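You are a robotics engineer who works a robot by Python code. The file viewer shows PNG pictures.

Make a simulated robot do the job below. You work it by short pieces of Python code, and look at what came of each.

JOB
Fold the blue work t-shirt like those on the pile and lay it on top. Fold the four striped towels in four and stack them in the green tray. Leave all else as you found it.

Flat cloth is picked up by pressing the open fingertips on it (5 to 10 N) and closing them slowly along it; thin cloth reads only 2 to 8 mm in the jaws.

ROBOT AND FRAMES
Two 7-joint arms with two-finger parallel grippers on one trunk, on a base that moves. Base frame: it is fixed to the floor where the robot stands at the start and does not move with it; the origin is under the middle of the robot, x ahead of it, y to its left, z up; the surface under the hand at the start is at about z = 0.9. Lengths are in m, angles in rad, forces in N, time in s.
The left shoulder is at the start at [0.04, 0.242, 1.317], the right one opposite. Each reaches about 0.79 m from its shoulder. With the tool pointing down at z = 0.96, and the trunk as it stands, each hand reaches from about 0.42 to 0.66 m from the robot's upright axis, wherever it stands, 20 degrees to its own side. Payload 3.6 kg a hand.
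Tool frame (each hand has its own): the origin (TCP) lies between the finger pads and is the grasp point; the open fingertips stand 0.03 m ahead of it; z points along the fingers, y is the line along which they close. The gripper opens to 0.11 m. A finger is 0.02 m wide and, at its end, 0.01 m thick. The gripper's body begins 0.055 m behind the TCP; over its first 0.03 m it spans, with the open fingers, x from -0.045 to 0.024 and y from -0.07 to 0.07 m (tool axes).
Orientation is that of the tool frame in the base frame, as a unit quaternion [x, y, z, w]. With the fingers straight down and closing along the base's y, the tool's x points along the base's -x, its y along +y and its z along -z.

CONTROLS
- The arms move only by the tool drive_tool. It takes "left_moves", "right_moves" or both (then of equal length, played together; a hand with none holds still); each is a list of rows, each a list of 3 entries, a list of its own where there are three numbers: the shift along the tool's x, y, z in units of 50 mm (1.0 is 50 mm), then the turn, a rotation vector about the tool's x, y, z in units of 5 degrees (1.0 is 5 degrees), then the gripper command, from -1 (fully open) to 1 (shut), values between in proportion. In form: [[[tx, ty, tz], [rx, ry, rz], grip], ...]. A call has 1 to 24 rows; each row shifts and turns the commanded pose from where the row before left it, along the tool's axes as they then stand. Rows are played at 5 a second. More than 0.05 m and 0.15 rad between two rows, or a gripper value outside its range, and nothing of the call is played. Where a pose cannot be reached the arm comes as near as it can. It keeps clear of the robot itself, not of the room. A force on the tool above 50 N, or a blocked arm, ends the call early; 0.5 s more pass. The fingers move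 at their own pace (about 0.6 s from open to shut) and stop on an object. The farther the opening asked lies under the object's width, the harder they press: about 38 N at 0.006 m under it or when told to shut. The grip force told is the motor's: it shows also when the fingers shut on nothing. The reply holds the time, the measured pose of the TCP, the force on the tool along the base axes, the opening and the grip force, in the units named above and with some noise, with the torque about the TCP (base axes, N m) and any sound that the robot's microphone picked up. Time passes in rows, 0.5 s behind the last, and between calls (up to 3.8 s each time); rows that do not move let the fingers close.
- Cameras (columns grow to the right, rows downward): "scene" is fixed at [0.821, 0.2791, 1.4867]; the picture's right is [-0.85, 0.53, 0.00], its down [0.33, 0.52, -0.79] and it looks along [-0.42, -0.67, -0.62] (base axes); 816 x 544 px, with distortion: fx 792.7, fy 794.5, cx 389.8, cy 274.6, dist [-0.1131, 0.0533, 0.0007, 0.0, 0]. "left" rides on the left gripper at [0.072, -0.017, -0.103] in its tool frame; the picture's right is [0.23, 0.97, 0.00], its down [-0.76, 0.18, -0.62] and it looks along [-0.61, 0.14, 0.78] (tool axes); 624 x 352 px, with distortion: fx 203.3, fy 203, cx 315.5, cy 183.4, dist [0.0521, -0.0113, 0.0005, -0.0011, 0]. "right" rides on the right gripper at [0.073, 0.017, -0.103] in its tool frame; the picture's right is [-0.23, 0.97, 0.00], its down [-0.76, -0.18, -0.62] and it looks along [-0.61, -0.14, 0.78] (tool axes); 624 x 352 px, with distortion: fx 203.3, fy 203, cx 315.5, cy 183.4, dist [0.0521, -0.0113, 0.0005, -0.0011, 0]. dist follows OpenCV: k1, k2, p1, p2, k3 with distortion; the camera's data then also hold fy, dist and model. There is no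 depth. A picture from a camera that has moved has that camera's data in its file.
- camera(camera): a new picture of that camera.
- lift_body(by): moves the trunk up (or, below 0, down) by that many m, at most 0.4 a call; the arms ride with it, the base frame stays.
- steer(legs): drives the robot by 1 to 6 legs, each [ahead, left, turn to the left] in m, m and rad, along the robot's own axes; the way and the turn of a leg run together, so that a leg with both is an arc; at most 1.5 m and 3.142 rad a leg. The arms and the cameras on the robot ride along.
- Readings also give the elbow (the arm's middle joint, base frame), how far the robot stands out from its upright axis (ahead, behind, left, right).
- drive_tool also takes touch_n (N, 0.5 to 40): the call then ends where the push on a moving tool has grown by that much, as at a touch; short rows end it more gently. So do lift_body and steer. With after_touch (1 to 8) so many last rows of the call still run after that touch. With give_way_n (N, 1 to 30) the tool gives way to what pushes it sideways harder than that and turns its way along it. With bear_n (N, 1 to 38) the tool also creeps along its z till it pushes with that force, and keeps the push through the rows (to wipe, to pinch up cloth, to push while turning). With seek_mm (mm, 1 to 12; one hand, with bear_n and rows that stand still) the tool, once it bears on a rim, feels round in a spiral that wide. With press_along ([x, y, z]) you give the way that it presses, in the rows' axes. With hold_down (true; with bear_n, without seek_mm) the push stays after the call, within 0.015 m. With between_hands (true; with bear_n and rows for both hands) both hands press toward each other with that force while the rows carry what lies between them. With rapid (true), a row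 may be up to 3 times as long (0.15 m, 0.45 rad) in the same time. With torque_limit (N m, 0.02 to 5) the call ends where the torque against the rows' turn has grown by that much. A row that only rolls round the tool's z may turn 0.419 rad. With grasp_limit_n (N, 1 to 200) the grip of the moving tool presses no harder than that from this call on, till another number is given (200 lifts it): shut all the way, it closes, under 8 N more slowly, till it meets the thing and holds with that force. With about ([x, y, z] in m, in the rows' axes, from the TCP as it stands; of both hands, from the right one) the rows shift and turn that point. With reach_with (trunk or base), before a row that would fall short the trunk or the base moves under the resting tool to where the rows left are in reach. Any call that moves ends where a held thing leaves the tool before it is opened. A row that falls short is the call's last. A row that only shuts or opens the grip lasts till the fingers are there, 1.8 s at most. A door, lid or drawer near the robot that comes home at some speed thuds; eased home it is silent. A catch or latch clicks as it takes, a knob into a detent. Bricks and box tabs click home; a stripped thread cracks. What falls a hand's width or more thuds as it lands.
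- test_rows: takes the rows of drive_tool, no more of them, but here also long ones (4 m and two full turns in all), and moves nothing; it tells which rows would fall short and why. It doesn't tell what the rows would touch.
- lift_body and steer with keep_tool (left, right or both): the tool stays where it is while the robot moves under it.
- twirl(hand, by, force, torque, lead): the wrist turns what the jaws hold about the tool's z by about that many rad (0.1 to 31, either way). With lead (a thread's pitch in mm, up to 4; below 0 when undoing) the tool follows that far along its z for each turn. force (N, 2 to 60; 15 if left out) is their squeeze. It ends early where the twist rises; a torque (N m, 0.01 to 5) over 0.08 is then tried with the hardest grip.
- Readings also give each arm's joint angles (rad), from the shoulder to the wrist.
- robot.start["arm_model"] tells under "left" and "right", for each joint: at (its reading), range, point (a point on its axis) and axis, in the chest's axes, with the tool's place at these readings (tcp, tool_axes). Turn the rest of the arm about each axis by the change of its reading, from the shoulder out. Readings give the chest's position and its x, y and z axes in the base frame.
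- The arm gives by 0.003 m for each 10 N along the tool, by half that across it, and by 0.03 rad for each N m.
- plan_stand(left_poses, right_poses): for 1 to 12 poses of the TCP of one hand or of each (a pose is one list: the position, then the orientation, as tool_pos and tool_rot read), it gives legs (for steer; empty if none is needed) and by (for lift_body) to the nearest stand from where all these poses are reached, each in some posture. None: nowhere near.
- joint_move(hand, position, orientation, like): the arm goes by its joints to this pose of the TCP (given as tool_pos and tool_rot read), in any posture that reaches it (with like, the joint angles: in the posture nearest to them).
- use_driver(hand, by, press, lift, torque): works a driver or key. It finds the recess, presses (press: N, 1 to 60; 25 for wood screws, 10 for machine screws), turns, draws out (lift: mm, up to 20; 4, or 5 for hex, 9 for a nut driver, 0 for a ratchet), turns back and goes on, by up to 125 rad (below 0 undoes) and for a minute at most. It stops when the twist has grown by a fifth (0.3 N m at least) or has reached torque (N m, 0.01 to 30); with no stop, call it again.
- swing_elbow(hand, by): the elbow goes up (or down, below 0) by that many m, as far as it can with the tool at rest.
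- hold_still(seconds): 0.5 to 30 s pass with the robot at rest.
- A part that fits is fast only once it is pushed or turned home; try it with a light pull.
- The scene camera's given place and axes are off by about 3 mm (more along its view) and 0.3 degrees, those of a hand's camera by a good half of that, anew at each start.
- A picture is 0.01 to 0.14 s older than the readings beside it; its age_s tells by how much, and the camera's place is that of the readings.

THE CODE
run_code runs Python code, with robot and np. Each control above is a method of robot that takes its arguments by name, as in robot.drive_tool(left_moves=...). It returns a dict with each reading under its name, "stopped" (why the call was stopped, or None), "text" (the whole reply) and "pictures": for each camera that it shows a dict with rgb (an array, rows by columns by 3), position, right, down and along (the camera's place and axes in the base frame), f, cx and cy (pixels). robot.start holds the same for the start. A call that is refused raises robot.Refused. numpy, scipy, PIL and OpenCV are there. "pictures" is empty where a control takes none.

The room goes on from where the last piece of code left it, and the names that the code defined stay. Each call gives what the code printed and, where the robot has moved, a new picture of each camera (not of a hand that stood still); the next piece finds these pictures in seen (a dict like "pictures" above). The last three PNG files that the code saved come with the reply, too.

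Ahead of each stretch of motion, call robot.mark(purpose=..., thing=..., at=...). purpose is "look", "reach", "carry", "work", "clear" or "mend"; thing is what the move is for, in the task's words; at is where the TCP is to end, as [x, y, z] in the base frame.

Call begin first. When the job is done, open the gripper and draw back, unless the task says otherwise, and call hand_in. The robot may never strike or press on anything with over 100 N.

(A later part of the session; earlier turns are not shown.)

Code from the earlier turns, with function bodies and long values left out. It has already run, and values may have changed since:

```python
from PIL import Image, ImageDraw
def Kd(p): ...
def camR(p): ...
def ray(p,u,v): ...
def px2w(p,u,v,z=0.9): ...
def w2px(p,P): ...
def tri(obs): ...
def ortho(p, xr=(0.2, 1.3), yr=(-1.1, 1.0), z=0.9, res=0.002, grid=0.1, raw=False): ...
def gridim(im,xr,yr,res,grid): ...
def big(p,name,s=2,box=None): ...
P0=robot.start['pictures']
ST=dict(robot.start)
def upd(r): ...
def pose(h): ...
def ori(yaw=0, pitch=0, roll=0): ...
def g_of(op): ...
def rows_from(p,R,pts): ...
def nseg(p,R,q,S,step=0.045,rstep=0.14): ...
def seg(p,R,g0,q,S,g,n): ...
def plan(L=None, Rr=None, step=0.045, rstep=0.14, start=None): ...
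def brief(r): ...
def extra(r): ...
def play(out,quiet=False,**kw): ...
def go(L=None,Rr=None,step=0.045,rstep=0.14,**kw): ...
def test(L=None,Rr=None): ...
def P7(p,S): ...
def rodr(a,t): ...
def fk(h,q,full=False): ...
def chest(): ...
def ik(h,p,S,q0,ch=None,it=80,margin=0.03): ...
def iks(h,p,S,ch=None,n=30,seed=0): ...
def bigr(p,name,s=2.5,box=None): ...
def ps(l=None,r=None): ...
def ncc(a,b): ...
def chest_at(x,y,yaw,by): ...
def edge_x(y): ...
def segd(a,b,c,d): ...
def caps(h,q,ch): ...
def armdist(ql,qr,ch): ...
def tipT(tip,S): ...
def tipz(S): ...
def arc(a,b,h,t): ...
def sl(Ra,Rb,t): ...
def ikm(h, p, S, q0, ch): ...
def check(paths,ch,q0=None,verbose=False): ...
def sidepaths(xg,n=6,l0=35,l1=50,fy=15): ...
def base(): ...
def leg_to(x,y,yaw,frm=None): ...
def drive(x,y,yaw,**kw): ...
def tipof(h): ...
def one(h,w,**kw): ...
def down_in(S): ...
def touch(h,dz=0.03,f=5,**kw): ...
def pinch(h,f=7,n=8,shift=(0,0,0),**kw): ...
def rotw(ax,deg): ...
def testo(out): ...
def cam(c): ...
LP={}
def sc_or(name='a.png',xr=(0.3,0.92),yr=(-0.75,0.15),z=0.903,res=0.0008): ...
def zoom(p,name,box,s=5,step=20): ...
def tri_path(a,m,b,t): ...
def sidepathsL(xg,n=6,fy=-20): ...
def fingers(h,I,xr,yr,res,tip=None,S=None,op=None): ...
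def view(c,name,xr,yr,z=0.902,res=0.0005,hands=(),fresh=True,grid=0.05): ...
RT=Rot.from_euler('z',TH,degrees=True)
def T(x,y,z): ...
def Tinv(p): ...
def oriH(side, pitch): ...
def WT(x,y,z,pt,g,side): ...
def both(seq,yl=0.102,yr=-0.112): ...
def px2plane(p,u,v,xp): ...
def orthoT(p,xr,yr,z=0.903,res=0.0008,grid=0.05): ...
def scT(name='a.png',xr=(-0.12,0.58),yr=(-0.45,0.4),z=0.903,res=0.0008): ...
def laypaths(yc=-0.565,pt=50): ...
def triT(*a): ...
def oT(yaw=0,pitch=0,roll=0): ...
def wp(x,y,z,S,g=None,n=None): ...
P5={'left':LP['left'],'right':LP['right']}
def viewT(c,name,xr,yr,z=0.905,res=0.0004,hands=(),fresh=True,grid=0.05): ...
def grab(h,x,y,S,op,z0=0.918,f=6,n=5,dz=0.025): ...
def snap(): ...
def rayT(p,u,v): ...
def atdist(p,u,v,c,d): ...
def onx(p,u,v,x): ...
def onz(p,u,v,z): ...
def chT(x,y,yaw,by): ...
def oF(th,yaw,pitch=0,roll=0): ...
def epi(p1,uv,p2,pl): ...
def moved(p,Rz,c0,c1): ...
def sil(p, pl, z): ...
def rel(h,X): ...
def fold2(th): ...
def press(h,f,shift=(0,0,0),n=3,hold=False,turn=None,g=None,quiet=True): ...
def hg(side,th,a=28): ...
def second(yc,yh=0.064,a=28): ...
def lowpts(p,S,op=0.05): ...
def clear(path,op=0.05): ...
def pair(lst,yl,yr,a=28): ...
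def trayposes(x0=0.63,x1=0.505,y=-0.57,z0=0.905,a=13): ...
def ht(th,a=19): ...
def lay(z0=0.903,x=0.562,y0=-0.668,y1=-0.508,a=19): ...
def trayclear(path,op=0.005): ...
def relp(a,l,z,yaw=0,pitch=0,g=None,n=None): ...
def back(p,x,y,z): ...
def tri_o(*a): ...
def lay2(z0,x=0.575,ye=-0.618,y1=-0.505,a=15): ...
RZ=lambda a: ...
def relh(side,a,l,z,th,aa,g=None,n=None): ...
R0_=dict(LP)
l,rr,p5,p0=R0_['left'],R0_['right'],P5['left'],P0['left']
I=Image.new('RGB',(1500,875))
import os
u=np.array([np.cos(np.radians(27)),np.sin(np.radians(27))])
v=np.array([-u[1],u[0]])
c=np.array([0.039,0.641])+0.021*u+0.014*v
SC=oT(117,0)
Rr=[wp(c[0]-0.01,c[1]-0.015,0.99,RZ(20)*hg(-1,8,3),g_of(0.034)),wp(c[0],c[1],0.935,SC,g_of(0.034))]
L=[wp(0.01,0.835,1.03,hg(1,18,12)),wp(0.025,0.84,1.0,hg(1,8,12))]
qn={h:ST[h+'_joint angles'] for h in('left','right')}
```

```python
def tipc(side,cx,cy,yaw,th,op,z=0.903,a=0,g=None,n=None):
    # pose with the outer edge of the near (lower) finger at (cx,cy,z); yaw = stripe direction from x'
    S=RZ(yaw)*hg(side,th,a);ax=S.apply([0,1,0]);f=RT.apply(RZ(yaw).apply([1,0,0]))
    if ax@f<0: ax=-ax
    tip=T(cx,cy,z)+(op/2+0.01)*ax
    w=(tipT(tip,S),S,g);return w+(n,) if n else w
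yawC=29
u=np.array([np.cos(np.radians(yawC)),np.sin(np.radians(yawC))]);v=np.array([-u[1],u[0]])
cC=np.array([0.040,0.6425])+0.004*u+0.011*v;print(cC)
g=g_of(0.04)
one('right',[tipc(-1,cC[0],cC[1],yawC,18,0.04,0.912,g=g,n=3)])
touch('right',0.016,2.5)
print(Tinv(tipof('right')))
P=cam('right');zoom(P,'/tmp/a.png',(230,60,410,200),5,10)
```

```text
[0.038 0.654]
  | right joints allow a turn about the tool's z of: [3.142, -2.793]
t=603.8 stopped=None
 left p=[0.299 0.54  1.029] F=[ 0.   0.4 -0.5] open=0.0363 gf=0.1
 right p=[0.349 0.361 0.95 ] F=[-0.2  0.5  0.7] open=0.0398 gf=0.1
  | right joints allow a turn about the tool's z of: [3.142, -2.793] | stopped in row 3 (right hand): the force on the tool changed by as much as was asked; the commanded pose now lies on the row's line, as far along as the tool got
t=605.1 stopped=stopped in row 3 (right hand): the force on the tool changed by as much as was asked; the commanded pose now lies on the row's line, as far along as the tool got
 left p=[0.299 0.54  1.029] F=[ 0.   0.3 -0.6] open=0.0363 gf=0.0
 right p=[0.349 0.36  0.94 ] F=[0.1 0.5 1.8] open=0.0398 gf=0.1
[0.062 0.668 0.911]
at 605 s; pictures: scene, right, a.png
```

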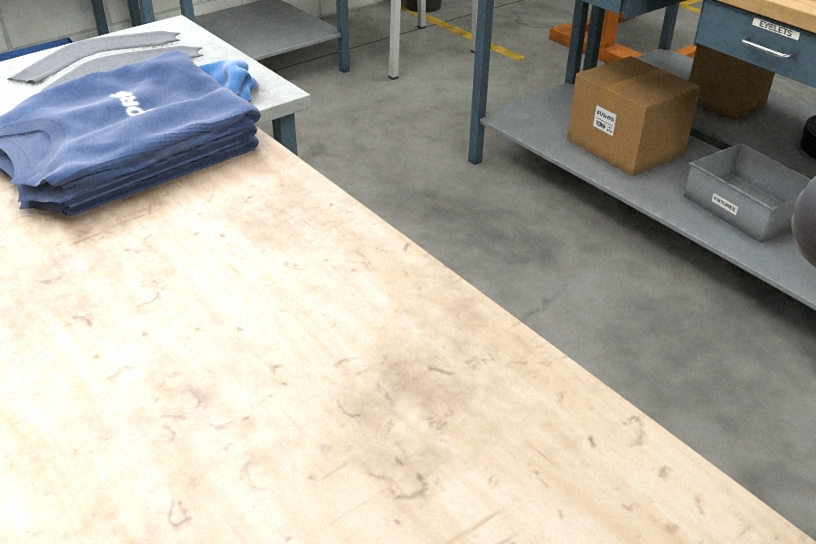

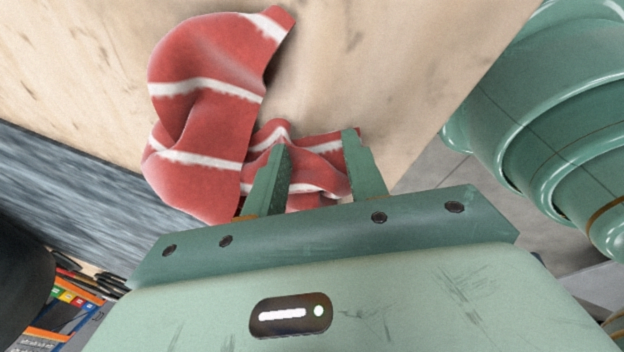

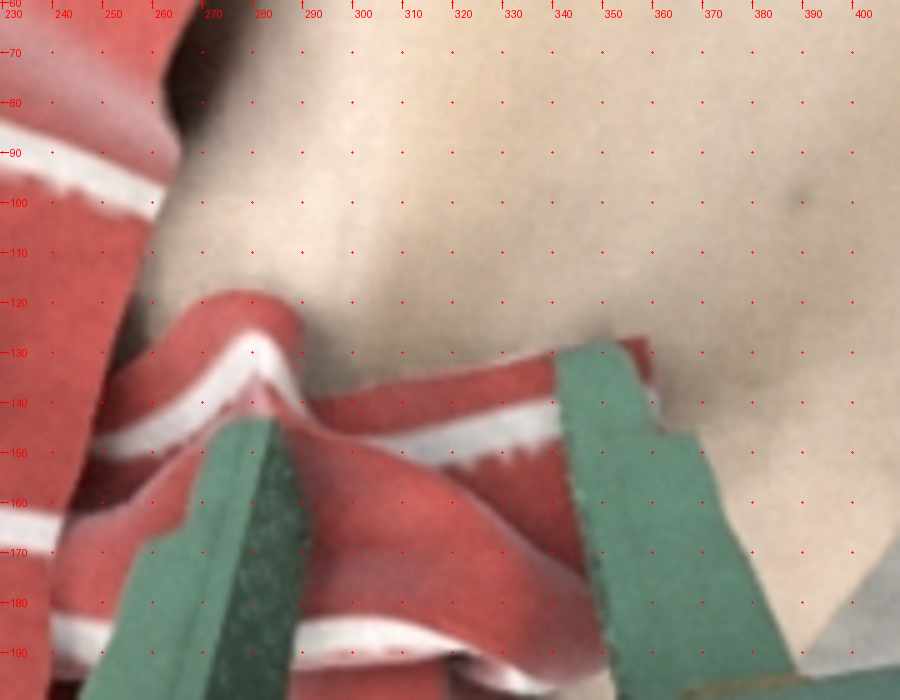

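```python
robot.mark(purpose='work',thing='red striped towel',at=list(pose('right')[0]+RT.apply([-0.02,-0.04,0])))
press('right',4,(-0.02,-0.038,0),n=5)
P=cam('right');zoom(P,'/tmp/a.png',(200,60,410,210),5,10)
viewT('left','/tmp/b.png',(-0.02,0.18),(0.58,0.82),0.905,0.00025,hands=('right',),grid=0.02)
```

```text
right [0.043 0.63  0.911] F [0.6, 1.1, 4.6] other F [0.0, 0.4, -0.7] None 606.6
at 607 s; pictures: scene, right, a.png, b.png
```

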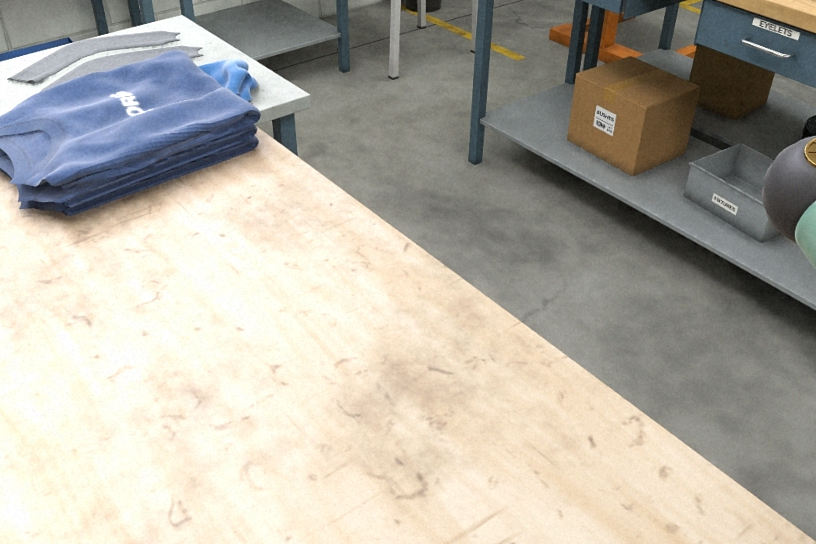

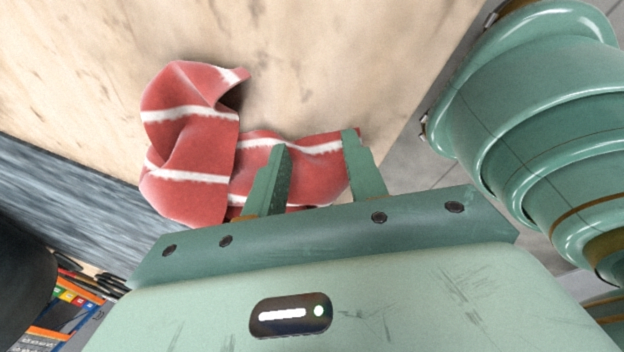

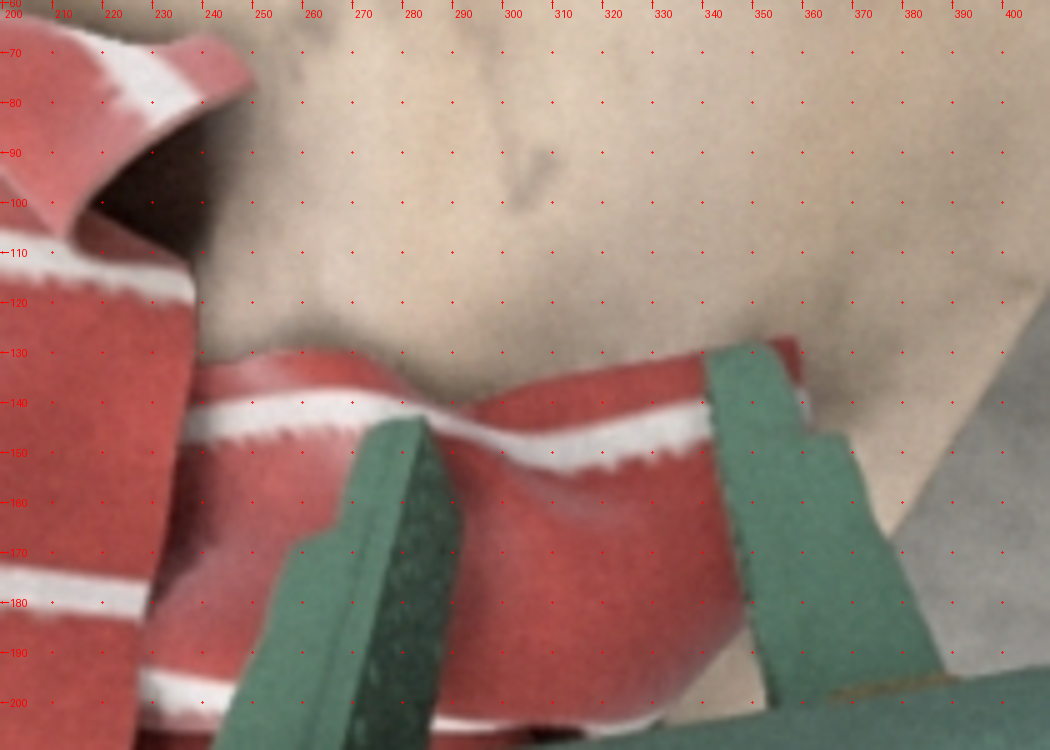

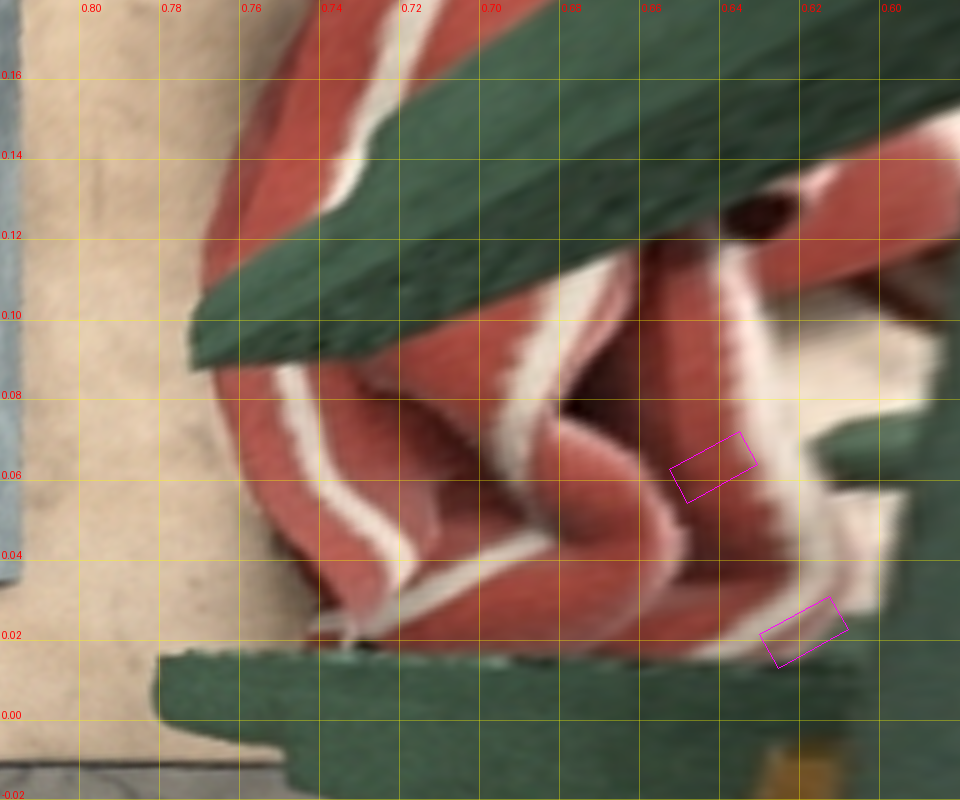

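```python
p,S=pose('right');ax=S.apply([0,1,0]);ax=ax if ax@RT.apply([1,0,0])>0 else -ax
cc=Tinv(tipof('right')-0.03*ax);print(cc)
w=tipc(-1,cc[0],cc[1],yawC,0,0.04,cc[2]+0.0005,n=4)
robot.mark(purpose='reach',thing='red striped towel',at=list(w[0]))
r=one('right',[w],bear_n=6,press_along=down_in(S))
print(Tinv(tipof('right')))
P=cam('right');zoom(P,'/tmp/a.png',(200,60,410,210),5,10)
```

```text
[0.018 0.617 0.902]
  | right joints allow a turn about the tool's z of: [3.665, -2.793]
t=607.9 stopped=None
 left p=[0.299 0.54  1.029] F=[-0.1  0.3 -0.6] open=0.0363 gf=0.1
 right p=[0.342 0.327 0.932] F=[-0.2  0.   3.8] open=0.0398 gf=0.1
[0.044 0.631 0.902]
at 608 s; pictures: scene, right, a.png
```

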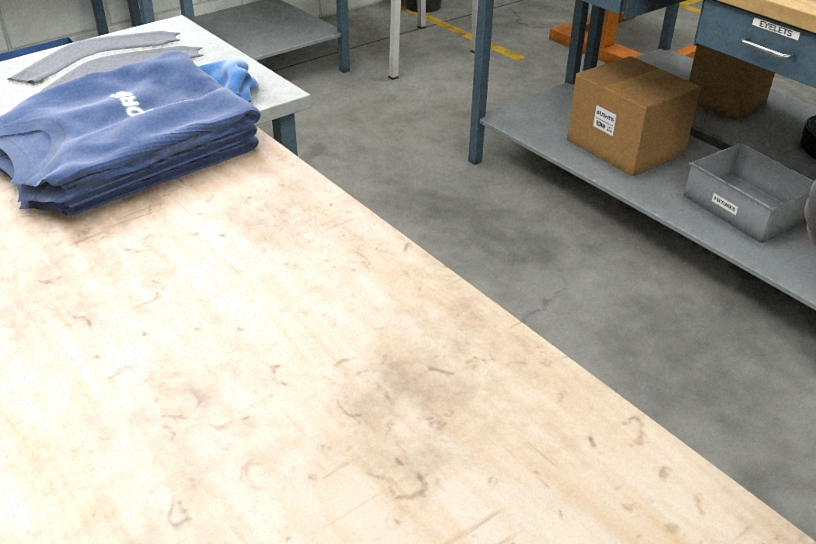

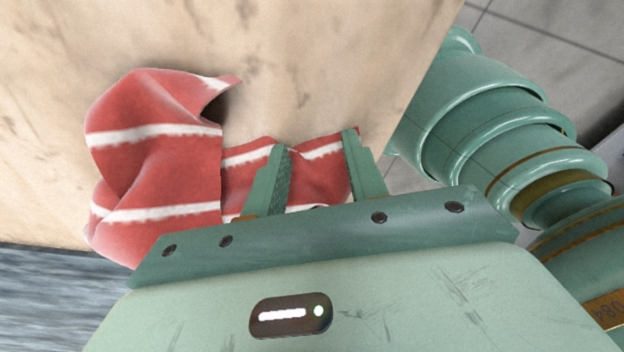

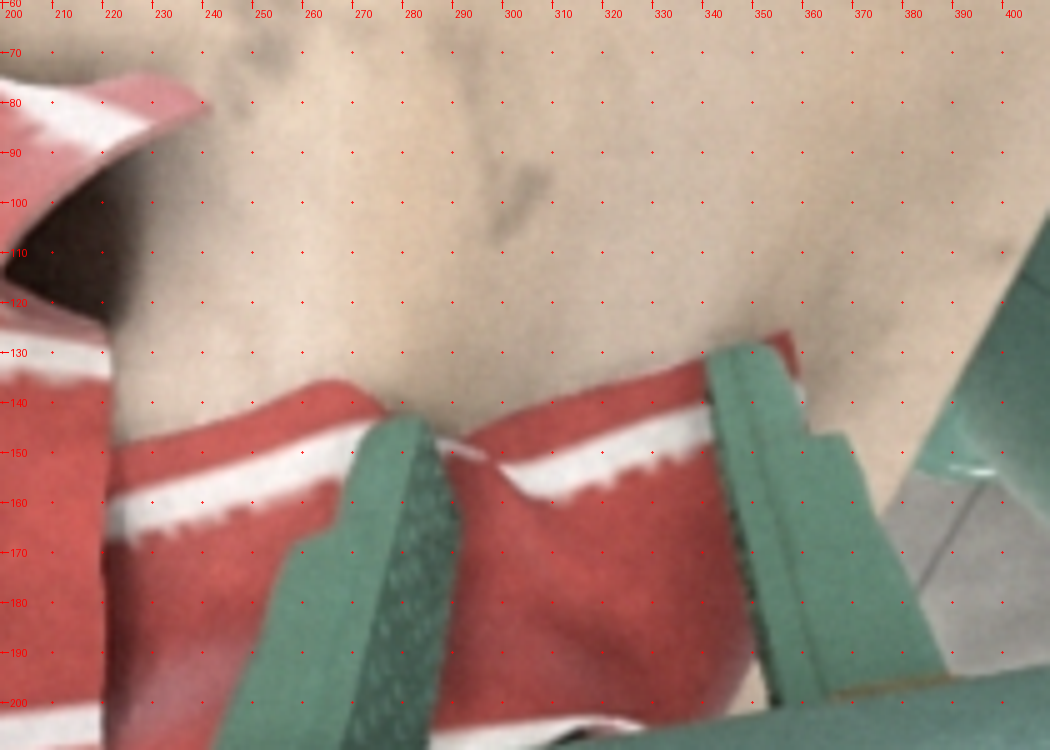

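```python
r=pinch('right',8,7)
t=Tinv(tipof('right'))
one('right',[wp(t[0]+0.003,t[1]-0.005,0.94,oT(112,0),None,3)])
P=cam('right');zoom(P,'/tmp/a.png',(200,60,410,210),5,10)
P=cam('left');zoom(P,'/tmp/b.png',(240,110,430,230),5,10)
```

```text
| right joints allow a turn about the tool's z of: [3.665, -2.793]
t=612.2 stopped=None
 left p=[0.299 0.54  1.029] F=[ 0.   0.1 -0.4] open=0.0363 gf=0.1
 right p=[0.341 0.327 0.932] F=[-1.4 -0.9  9.5] open=0.0015 gf=37.9
  | right joints allow a turn about the tool's z of: [3.665, -3.316]
t=613.3 stopped=None
 left p=[0.299 0.54  1.029] F=[ 0.1  0.4 -0.6] open=0.0363 gf=0.0
 right p=[0.345 0.323 0.967] F=[-0.3  0.7  0.2] open=0.0015 gf=38.2
at 613 s; pictures: scene, right, a.png, b.png
```

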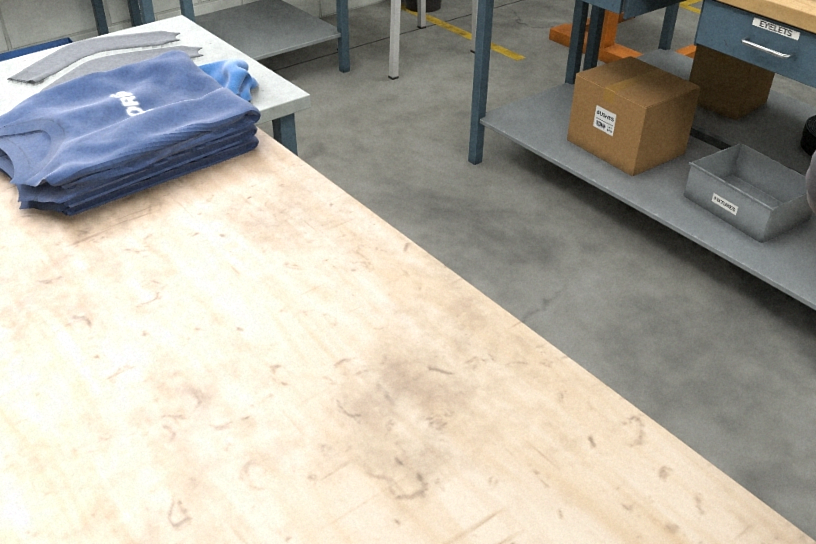

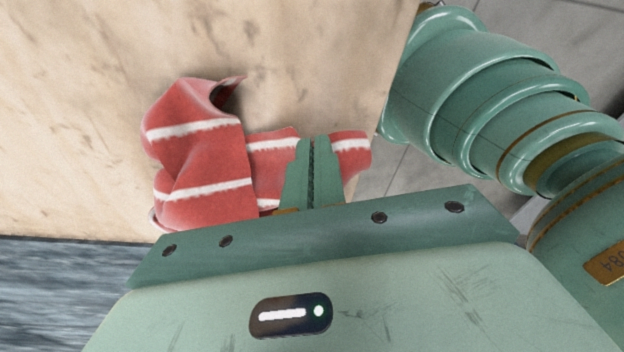

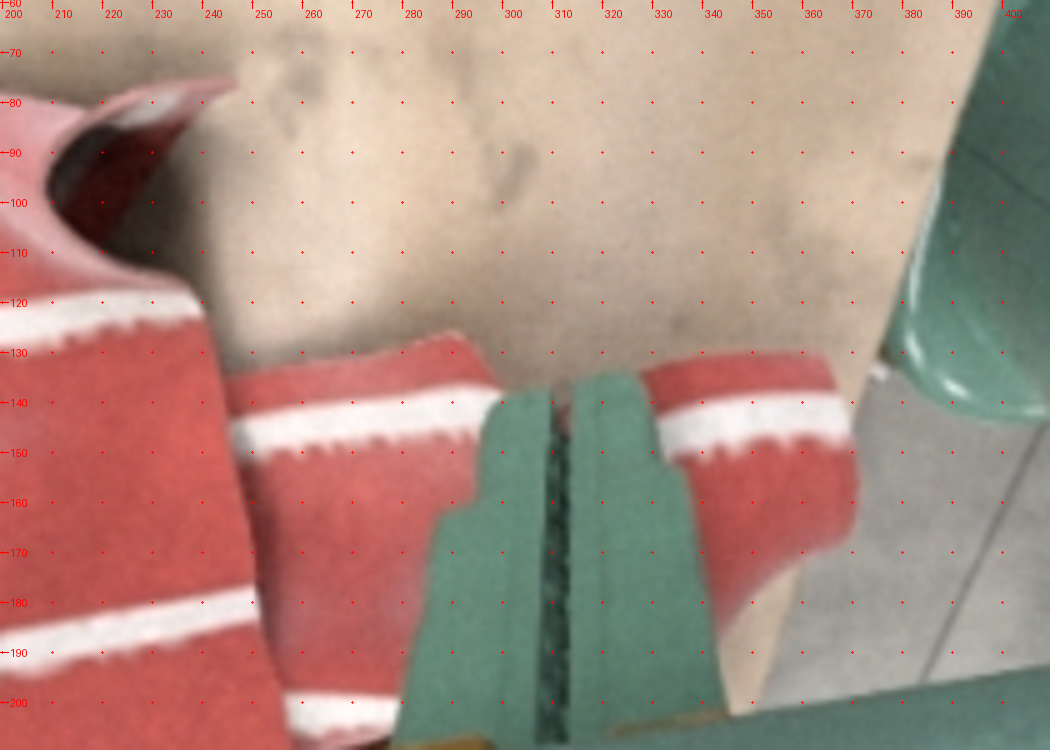

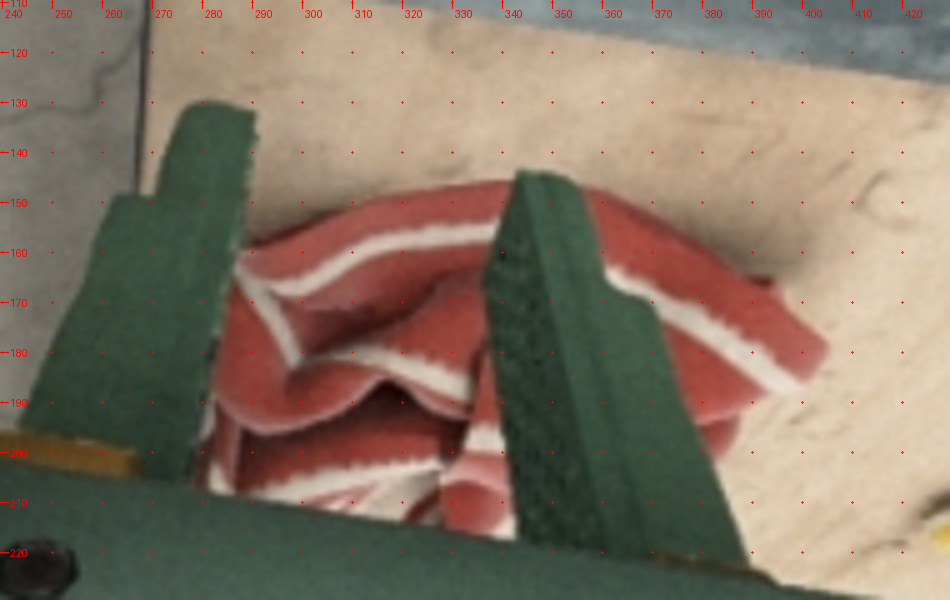

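```python
robot.mark(purpose='work',thing='red striped towel',at=list(tipT(T(0.05,0.56,1.16),hg(-1,0,10))))
go([wp(0.0,0.86,1.02,hg(1,8,20)),wp(-0.0,0.85,1.04,hg(1,5,35))],[wp(0.045,0.59,1.04,RZ(10)*hg(-1,0,5)),wp(0.05,0.57,1.16,hg(-1,0,10))],step=0.03)
snap()
Image.fromarray(LP['left']['rgb']).resize((1248,704),Image.LANCZOS).save('/tmp/a.png')
Image.fromarray(LP['right']['rgb']).resize((1248,704),Image.LANCZOS).save('/tmp/b.png')
```

```text
| left joints allow a turn about the tool's z of: [3.491, -4.014] | right joints allow a turn about the tool's z of: [3.316, -3.84]
t=615.7 stopped=None
 left p=[0.276 0.558 1.064] F=[ 0.1  0.5 -0.7] open=0.0363 gf=0.2
 right p=[0.354 0.26  1.19 ] F=[-0.2  0.1  0.4] open=0.0015 gf=38.1
at 618 s; pictures: scene, right, left, a.png, b.png
```

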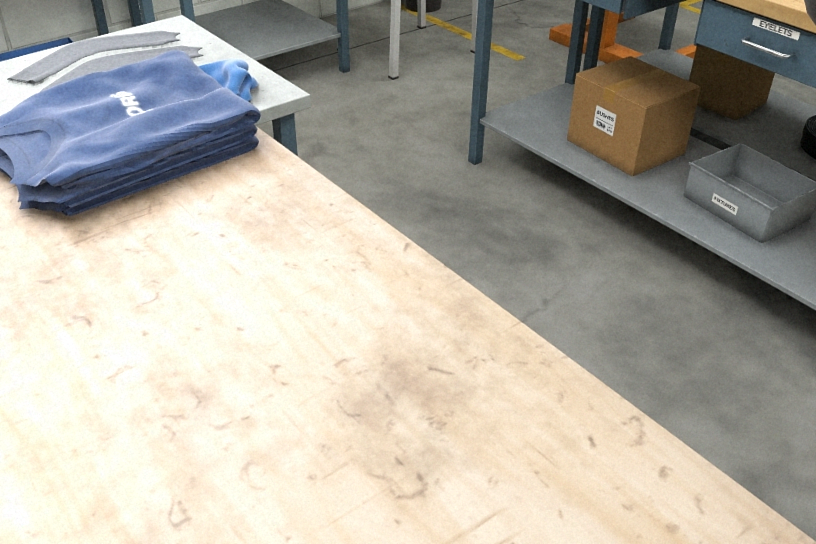

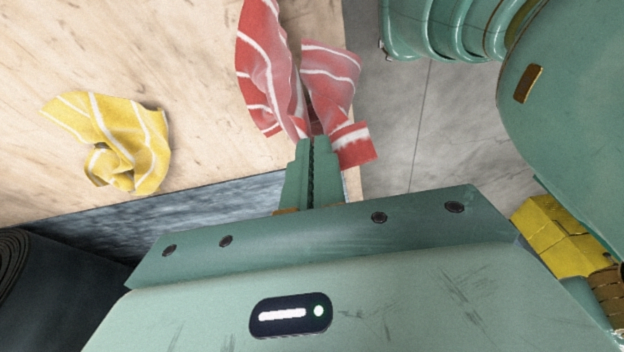

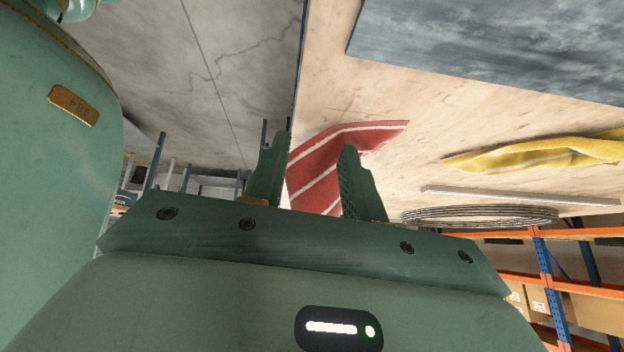

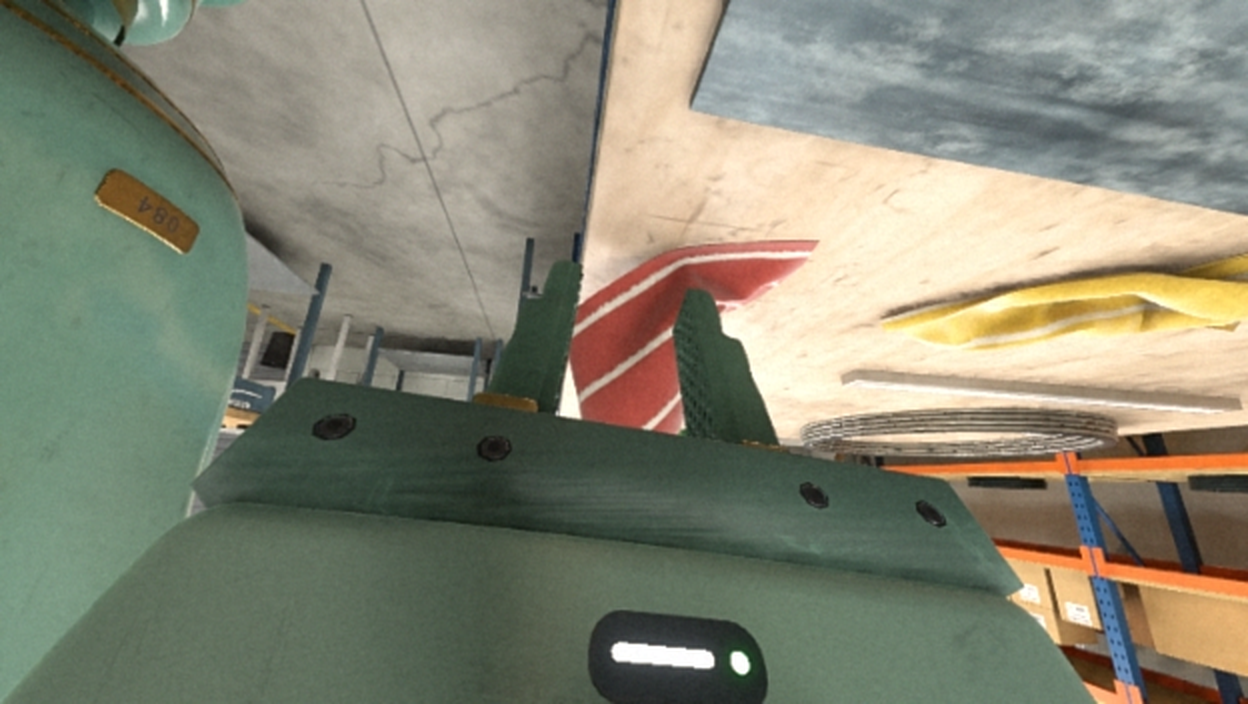

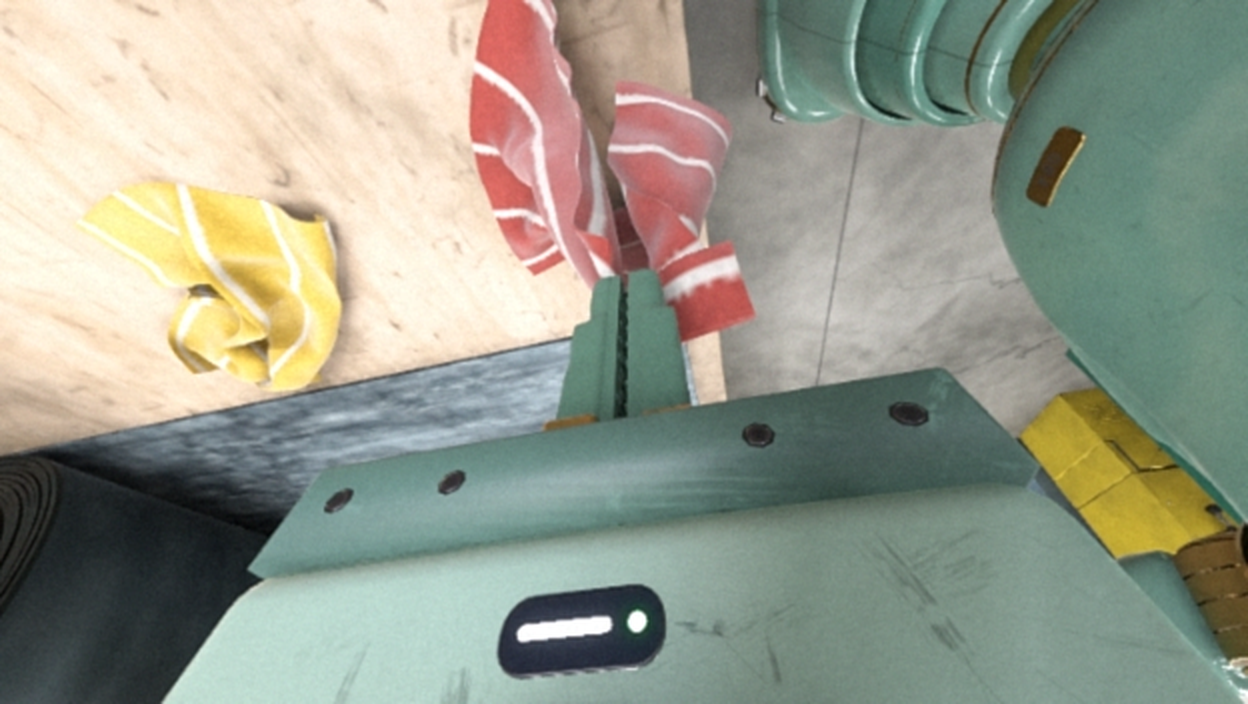

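```python
R1_=dict(LP)
zoom(LP['right'],'/tmp/a.png',(220,0,390,180),6,10)
zoom(LP['left'],'/tmp/b.png',(270,100,420,225),7,10)
for z in(0.903,0.93,0.96,1.0): print(z,onz(LP['right'],303,39,z).round(3),onz(LP['right'],345,48,z).round(3),onz(LP['right'],362,64,z).round(3))
print('B',onz(LP['left'],409,120,0.903).round(3),onz(LP['right'],267,137.5,0.903).round(3))
```

```text
0.903 [0.057 0.56  0.903] [-0.004  0.587  0.903] [-0.029  0.616  0.903]
0.93 [0.055 0.554 0.93 ] [-0.001  0.579  0.93 ] [-0.025  0.606  0.93 ]
0.96 [0.053 0.547 0.96 ] [0.001 0.57  0.96 ] [-0.02   0.595  0.96 ]
1.0 [0.051 0.538 1.   ] [0.005 0.558 1.   ] [-0.013  0.58   1.   ]
B [0.178 0.721 0.903] [0.181 0.713 0.903]
at 618 s; pictures: a.png, b.png
```

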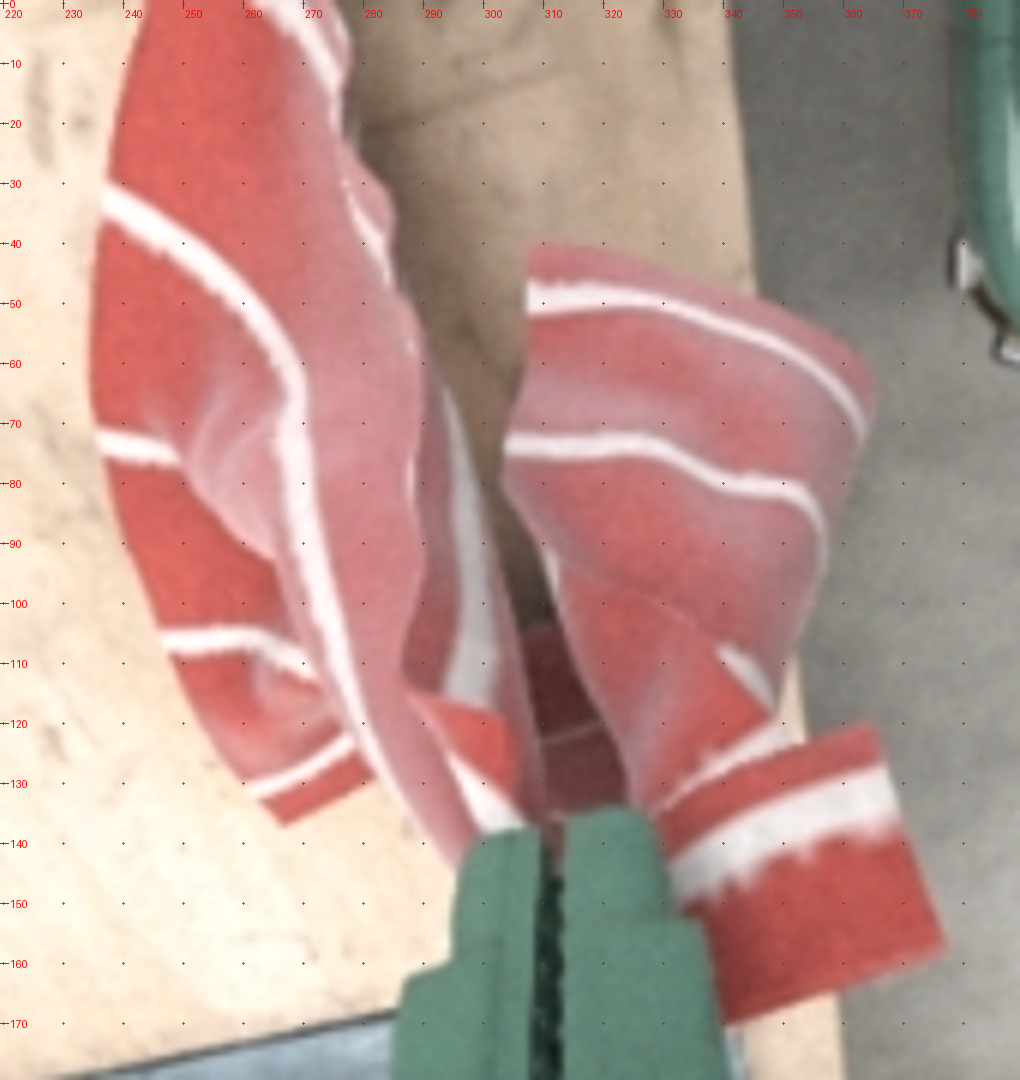

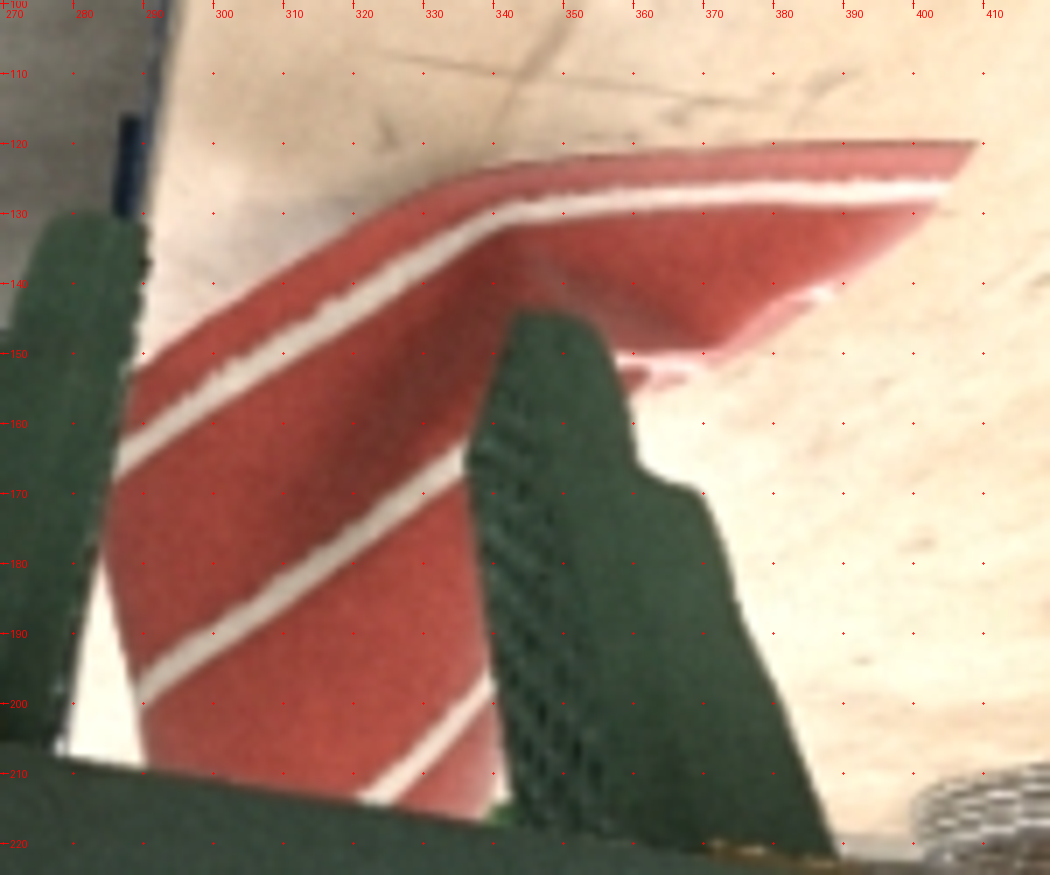

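```python
rr,l=R1_['right'],R1_['left']
for u_,v_ in((267,137.5),(262,132),(246,106),(235.5,72),(236.5,31),(243,0),(282,129)): print('r',u_,v_,onz(rr,u_,v_,0.903).round(3))
for u_,v_ in((409,120),(380,120),(345,122.5),(325,129),(403,127),(387,142),(370,152)): print('l',u_,v_,onz(l,u_,v_,0.903).round(3))
triT((rr,246,106),(l,387,142));triT((rr,262,132),(l,404.5,126.5));triT((rr,235.5,72),(l,369,152.5))
viewT('right','/tmp/a.png',(-0.08,0.3),(0.42,0.8),0.903,0.0005,fresh=False)
viewT('left','/tmp/b.png',(-0.08,0.3),(0.42,0.8),0.903,0.0005,fresh=False)
```

```text
r 267 137.5 [0.181 0.713 0.903]
r 262 132 [0.186 0.697 0.903]
r 246 106 [0.19  0.637 0.903]
r 235.5 72 [0.179 0.579 0.903]
r 236.5 31 [0.149 0.53  0.903]
r 243 0 [0.124 0.501 0.903]
r 282 129 [0.142 0.701 0.903]
l 409 120 [0.178 0.721 0.903]
l 380 120 [0.133 0.709 0.903]
l 345 122.5 [0.079 0.688 0.903]
l 325 129 [0.05  0.659 0.903]
l 403 127 [0.181 0.7   0.903]
l 387 142 [0.183 0.643 0.903]
l 370 152 [0.172 0.591 0.903]
[0.189 0.637 0.9  ] [1.2 1.1]
[0.186 0.698 0.901] [0.2 0.3]
[0.178 0.579 0.899] [1.6 1.2]
at 618 s; pictures: a.png, b.png
```

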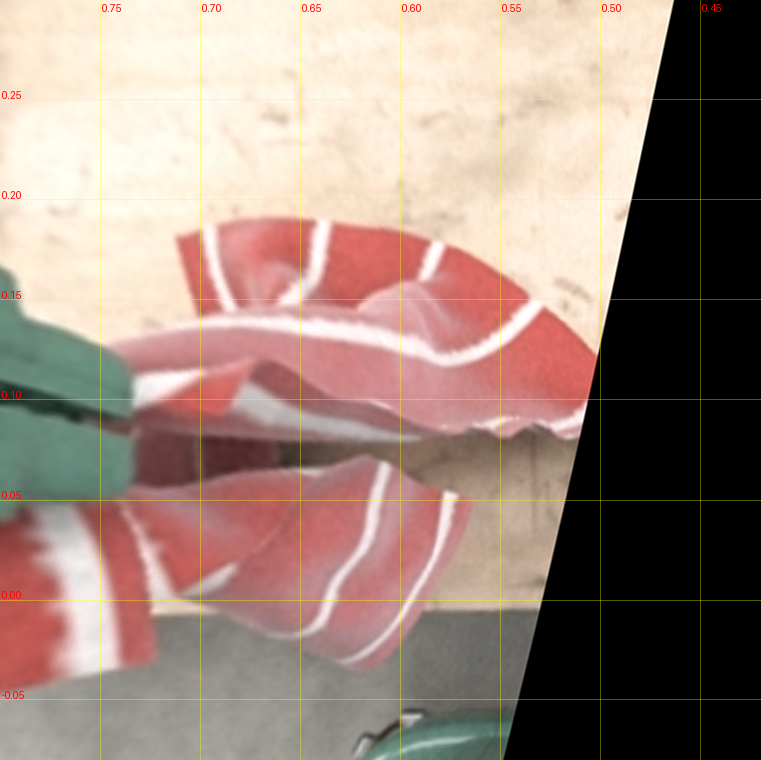

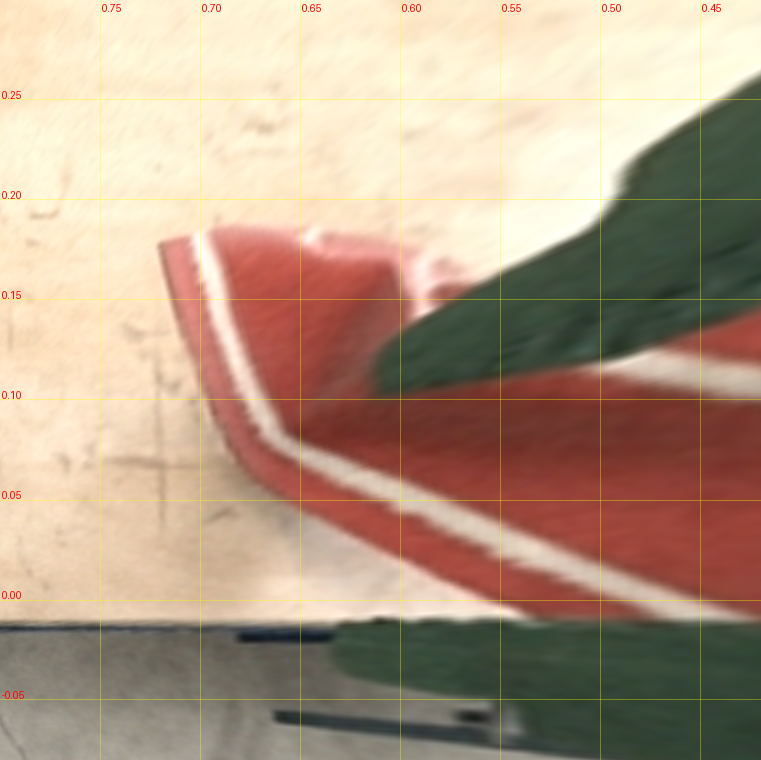

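```python
yawB=15
uB=np.array([np.cos(np.radians(yawB)),np.sin(np.radians(yawB))]);vB=np.array([uB[1],-uB[0]])  # inward along the short edge
cB=np.array([0.179,0.719])-0.027*uB+0.012*vB;print(cB)
SB=RZ(yawB)*hg(1,0,0)
L=[wp(0.06,0.82,1.02,RZ(5)*hg(1,3,22),g_of(0.045)),wp(0.13,0.76,0.99,RZ(12)*hg(1,0,8)),wp(cB[0],cB[1]+0.004,0.945,SB)]
Rr=[wp(-0.005,0.56,1.11,hg(-1,0,8)),wp(-0.05,0.555,1.06,hg(-1,0,6)),wp(-0.06,0.55,1.015,hg(-1,0,5))]
qn={h:ST[h+'_joint angles'] for h in('left','right')}
print(check(plan(L,Rr),chT(-0.429,0.698,1.9,-0.085),qn));test(L,Rr)
```

```text
[0.156 0.7  ]
({'left': 0.0001, 'right': 0.0001}, 0.131, 1.149, 0.24)
every row is in reach
at 619 s; pictures: scene
```

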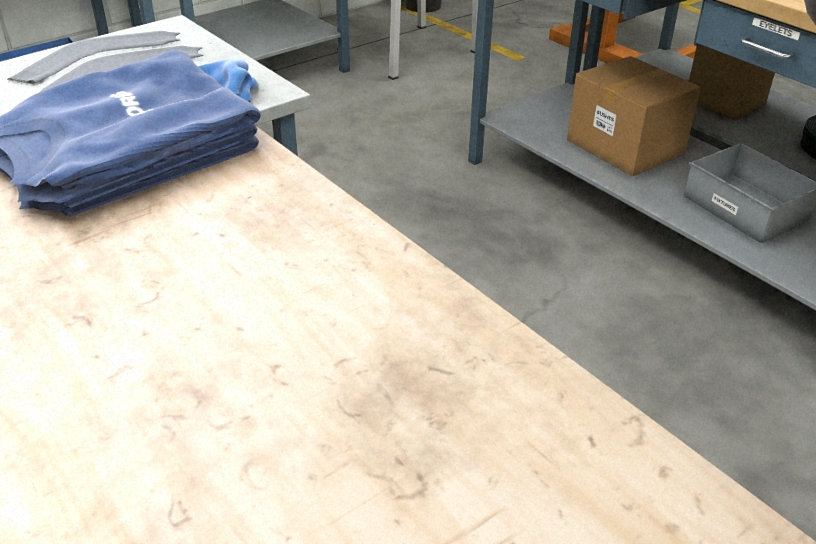

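```python
robot.mark(purpose='reach',thing='red striped towel',at=list(tipT(T(cB[0],cB[1],0.902),SB)))
go(L,Rr,step=0.035)
snap()
viewT('right','/tmp/a.png',(-0.08,0.3),(0.42,0.8),0.903,0.0005,fresh=False)
viewT('left','/tmp/b.png',(0.06,0.24),(0.6,0.78),0.903,0.00025,hands=('left',),fresh=False,grid=0.02)
```

```text
| left joints allow a turn about the tool's z of: [2.967, -3.142] | right joints allow a turn about the tool's z of: [3.142, -4.014]
t=621.3 stopped=None
 left p=[0.446 0.41  0.975] F=[ 0.2  0.2 -0.6] open=0.0454 gf=0.1
 right p=[0.246 0.236 1.044] F=[-0.7  0.   0.5] open=0.0015 gf=38.2
at 622 s; pictures: scene, right, left, a.png, b.png
```

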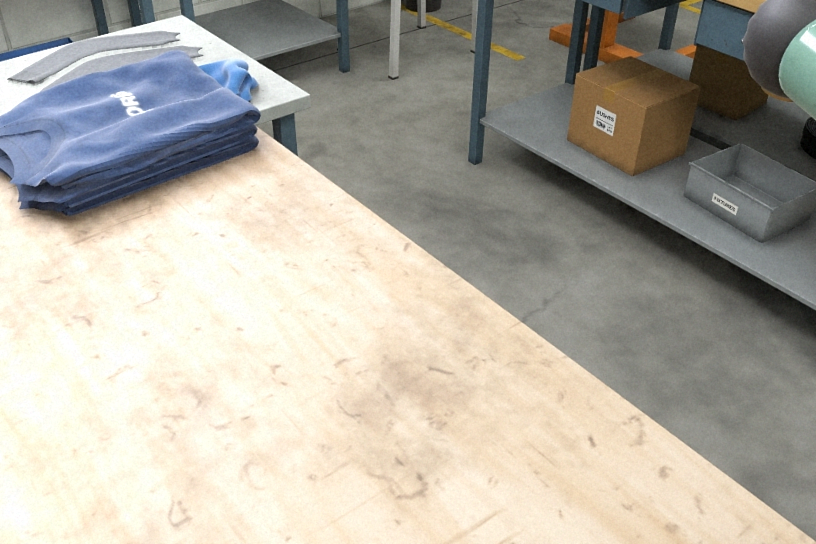

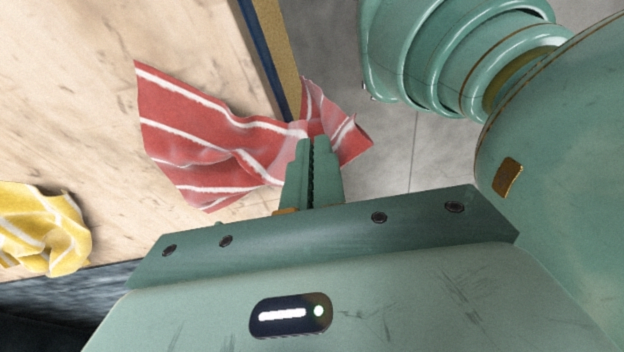

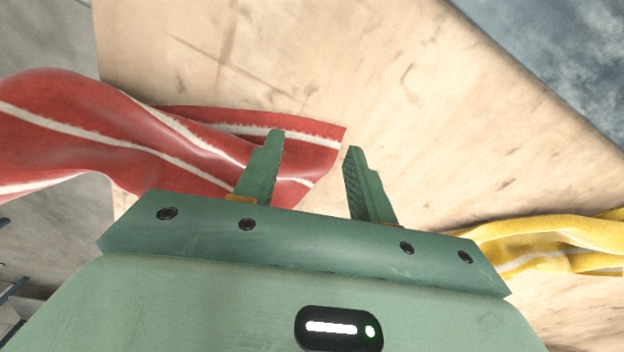

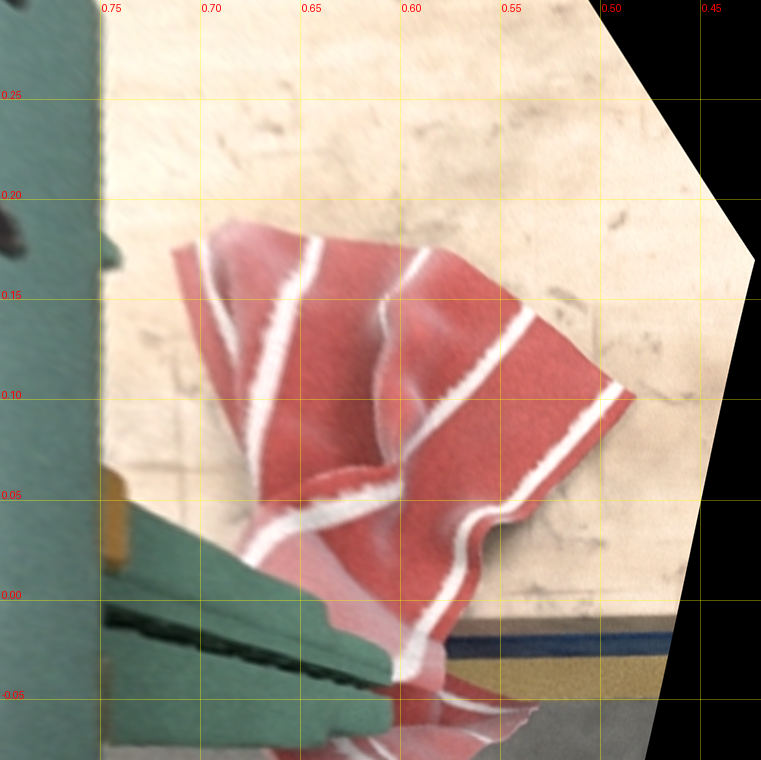

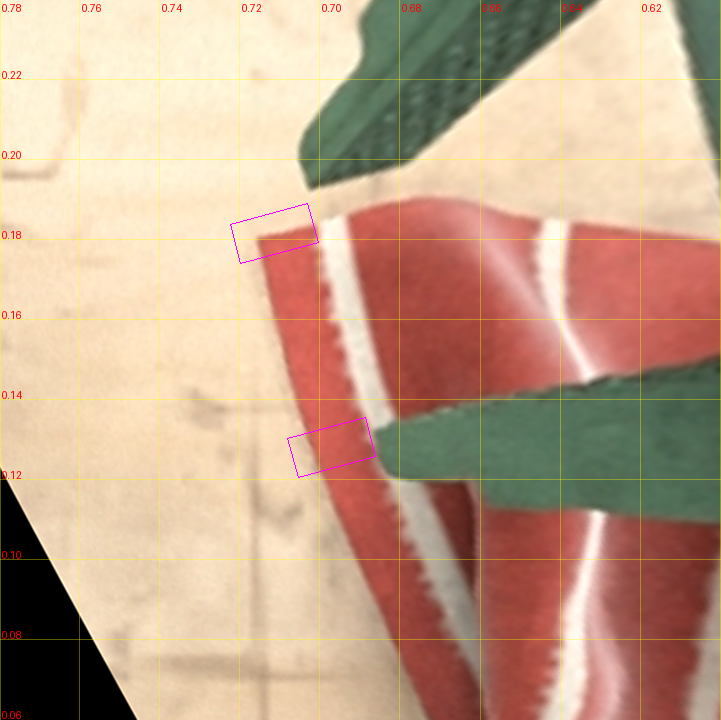

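```python
cB=np.array([0.180,0.715])-0.028*uB+0.012*vB;print(cB)
one('left',[wp(cB[0],cB[1],0.914,SB,None,2)],quiet=True,grasp_limit_n=200)
touch('left',0.018,4,quiet=True)
print(Tinv(tipof('left')))
P=cam('left');zoom(P,'/tmp/a.png',(230,80,410,210),5,10)
r=pinch('left',8,7)
P=cam('left');zoom(P,'/tmp/b.png',(230,80,410,210),5,10)
```

```text
[0.156 0.696]
[0.156 0.695 0.901]
  | left joints allow a turn about the tool's z of: [2.793, -3.142]
t=632.1 stopped=None
 left p=[0.448 0.401 0.93 ] F=[0.1 0.1 7.4] open=0.0048 gf=5.8
 right p=[0.245 0.235 1.045] F=[-0.3  0.2  0.3] open=0.0015 gf=38.8
at 632 s; pictures: scene, left, a.png, b.png
```

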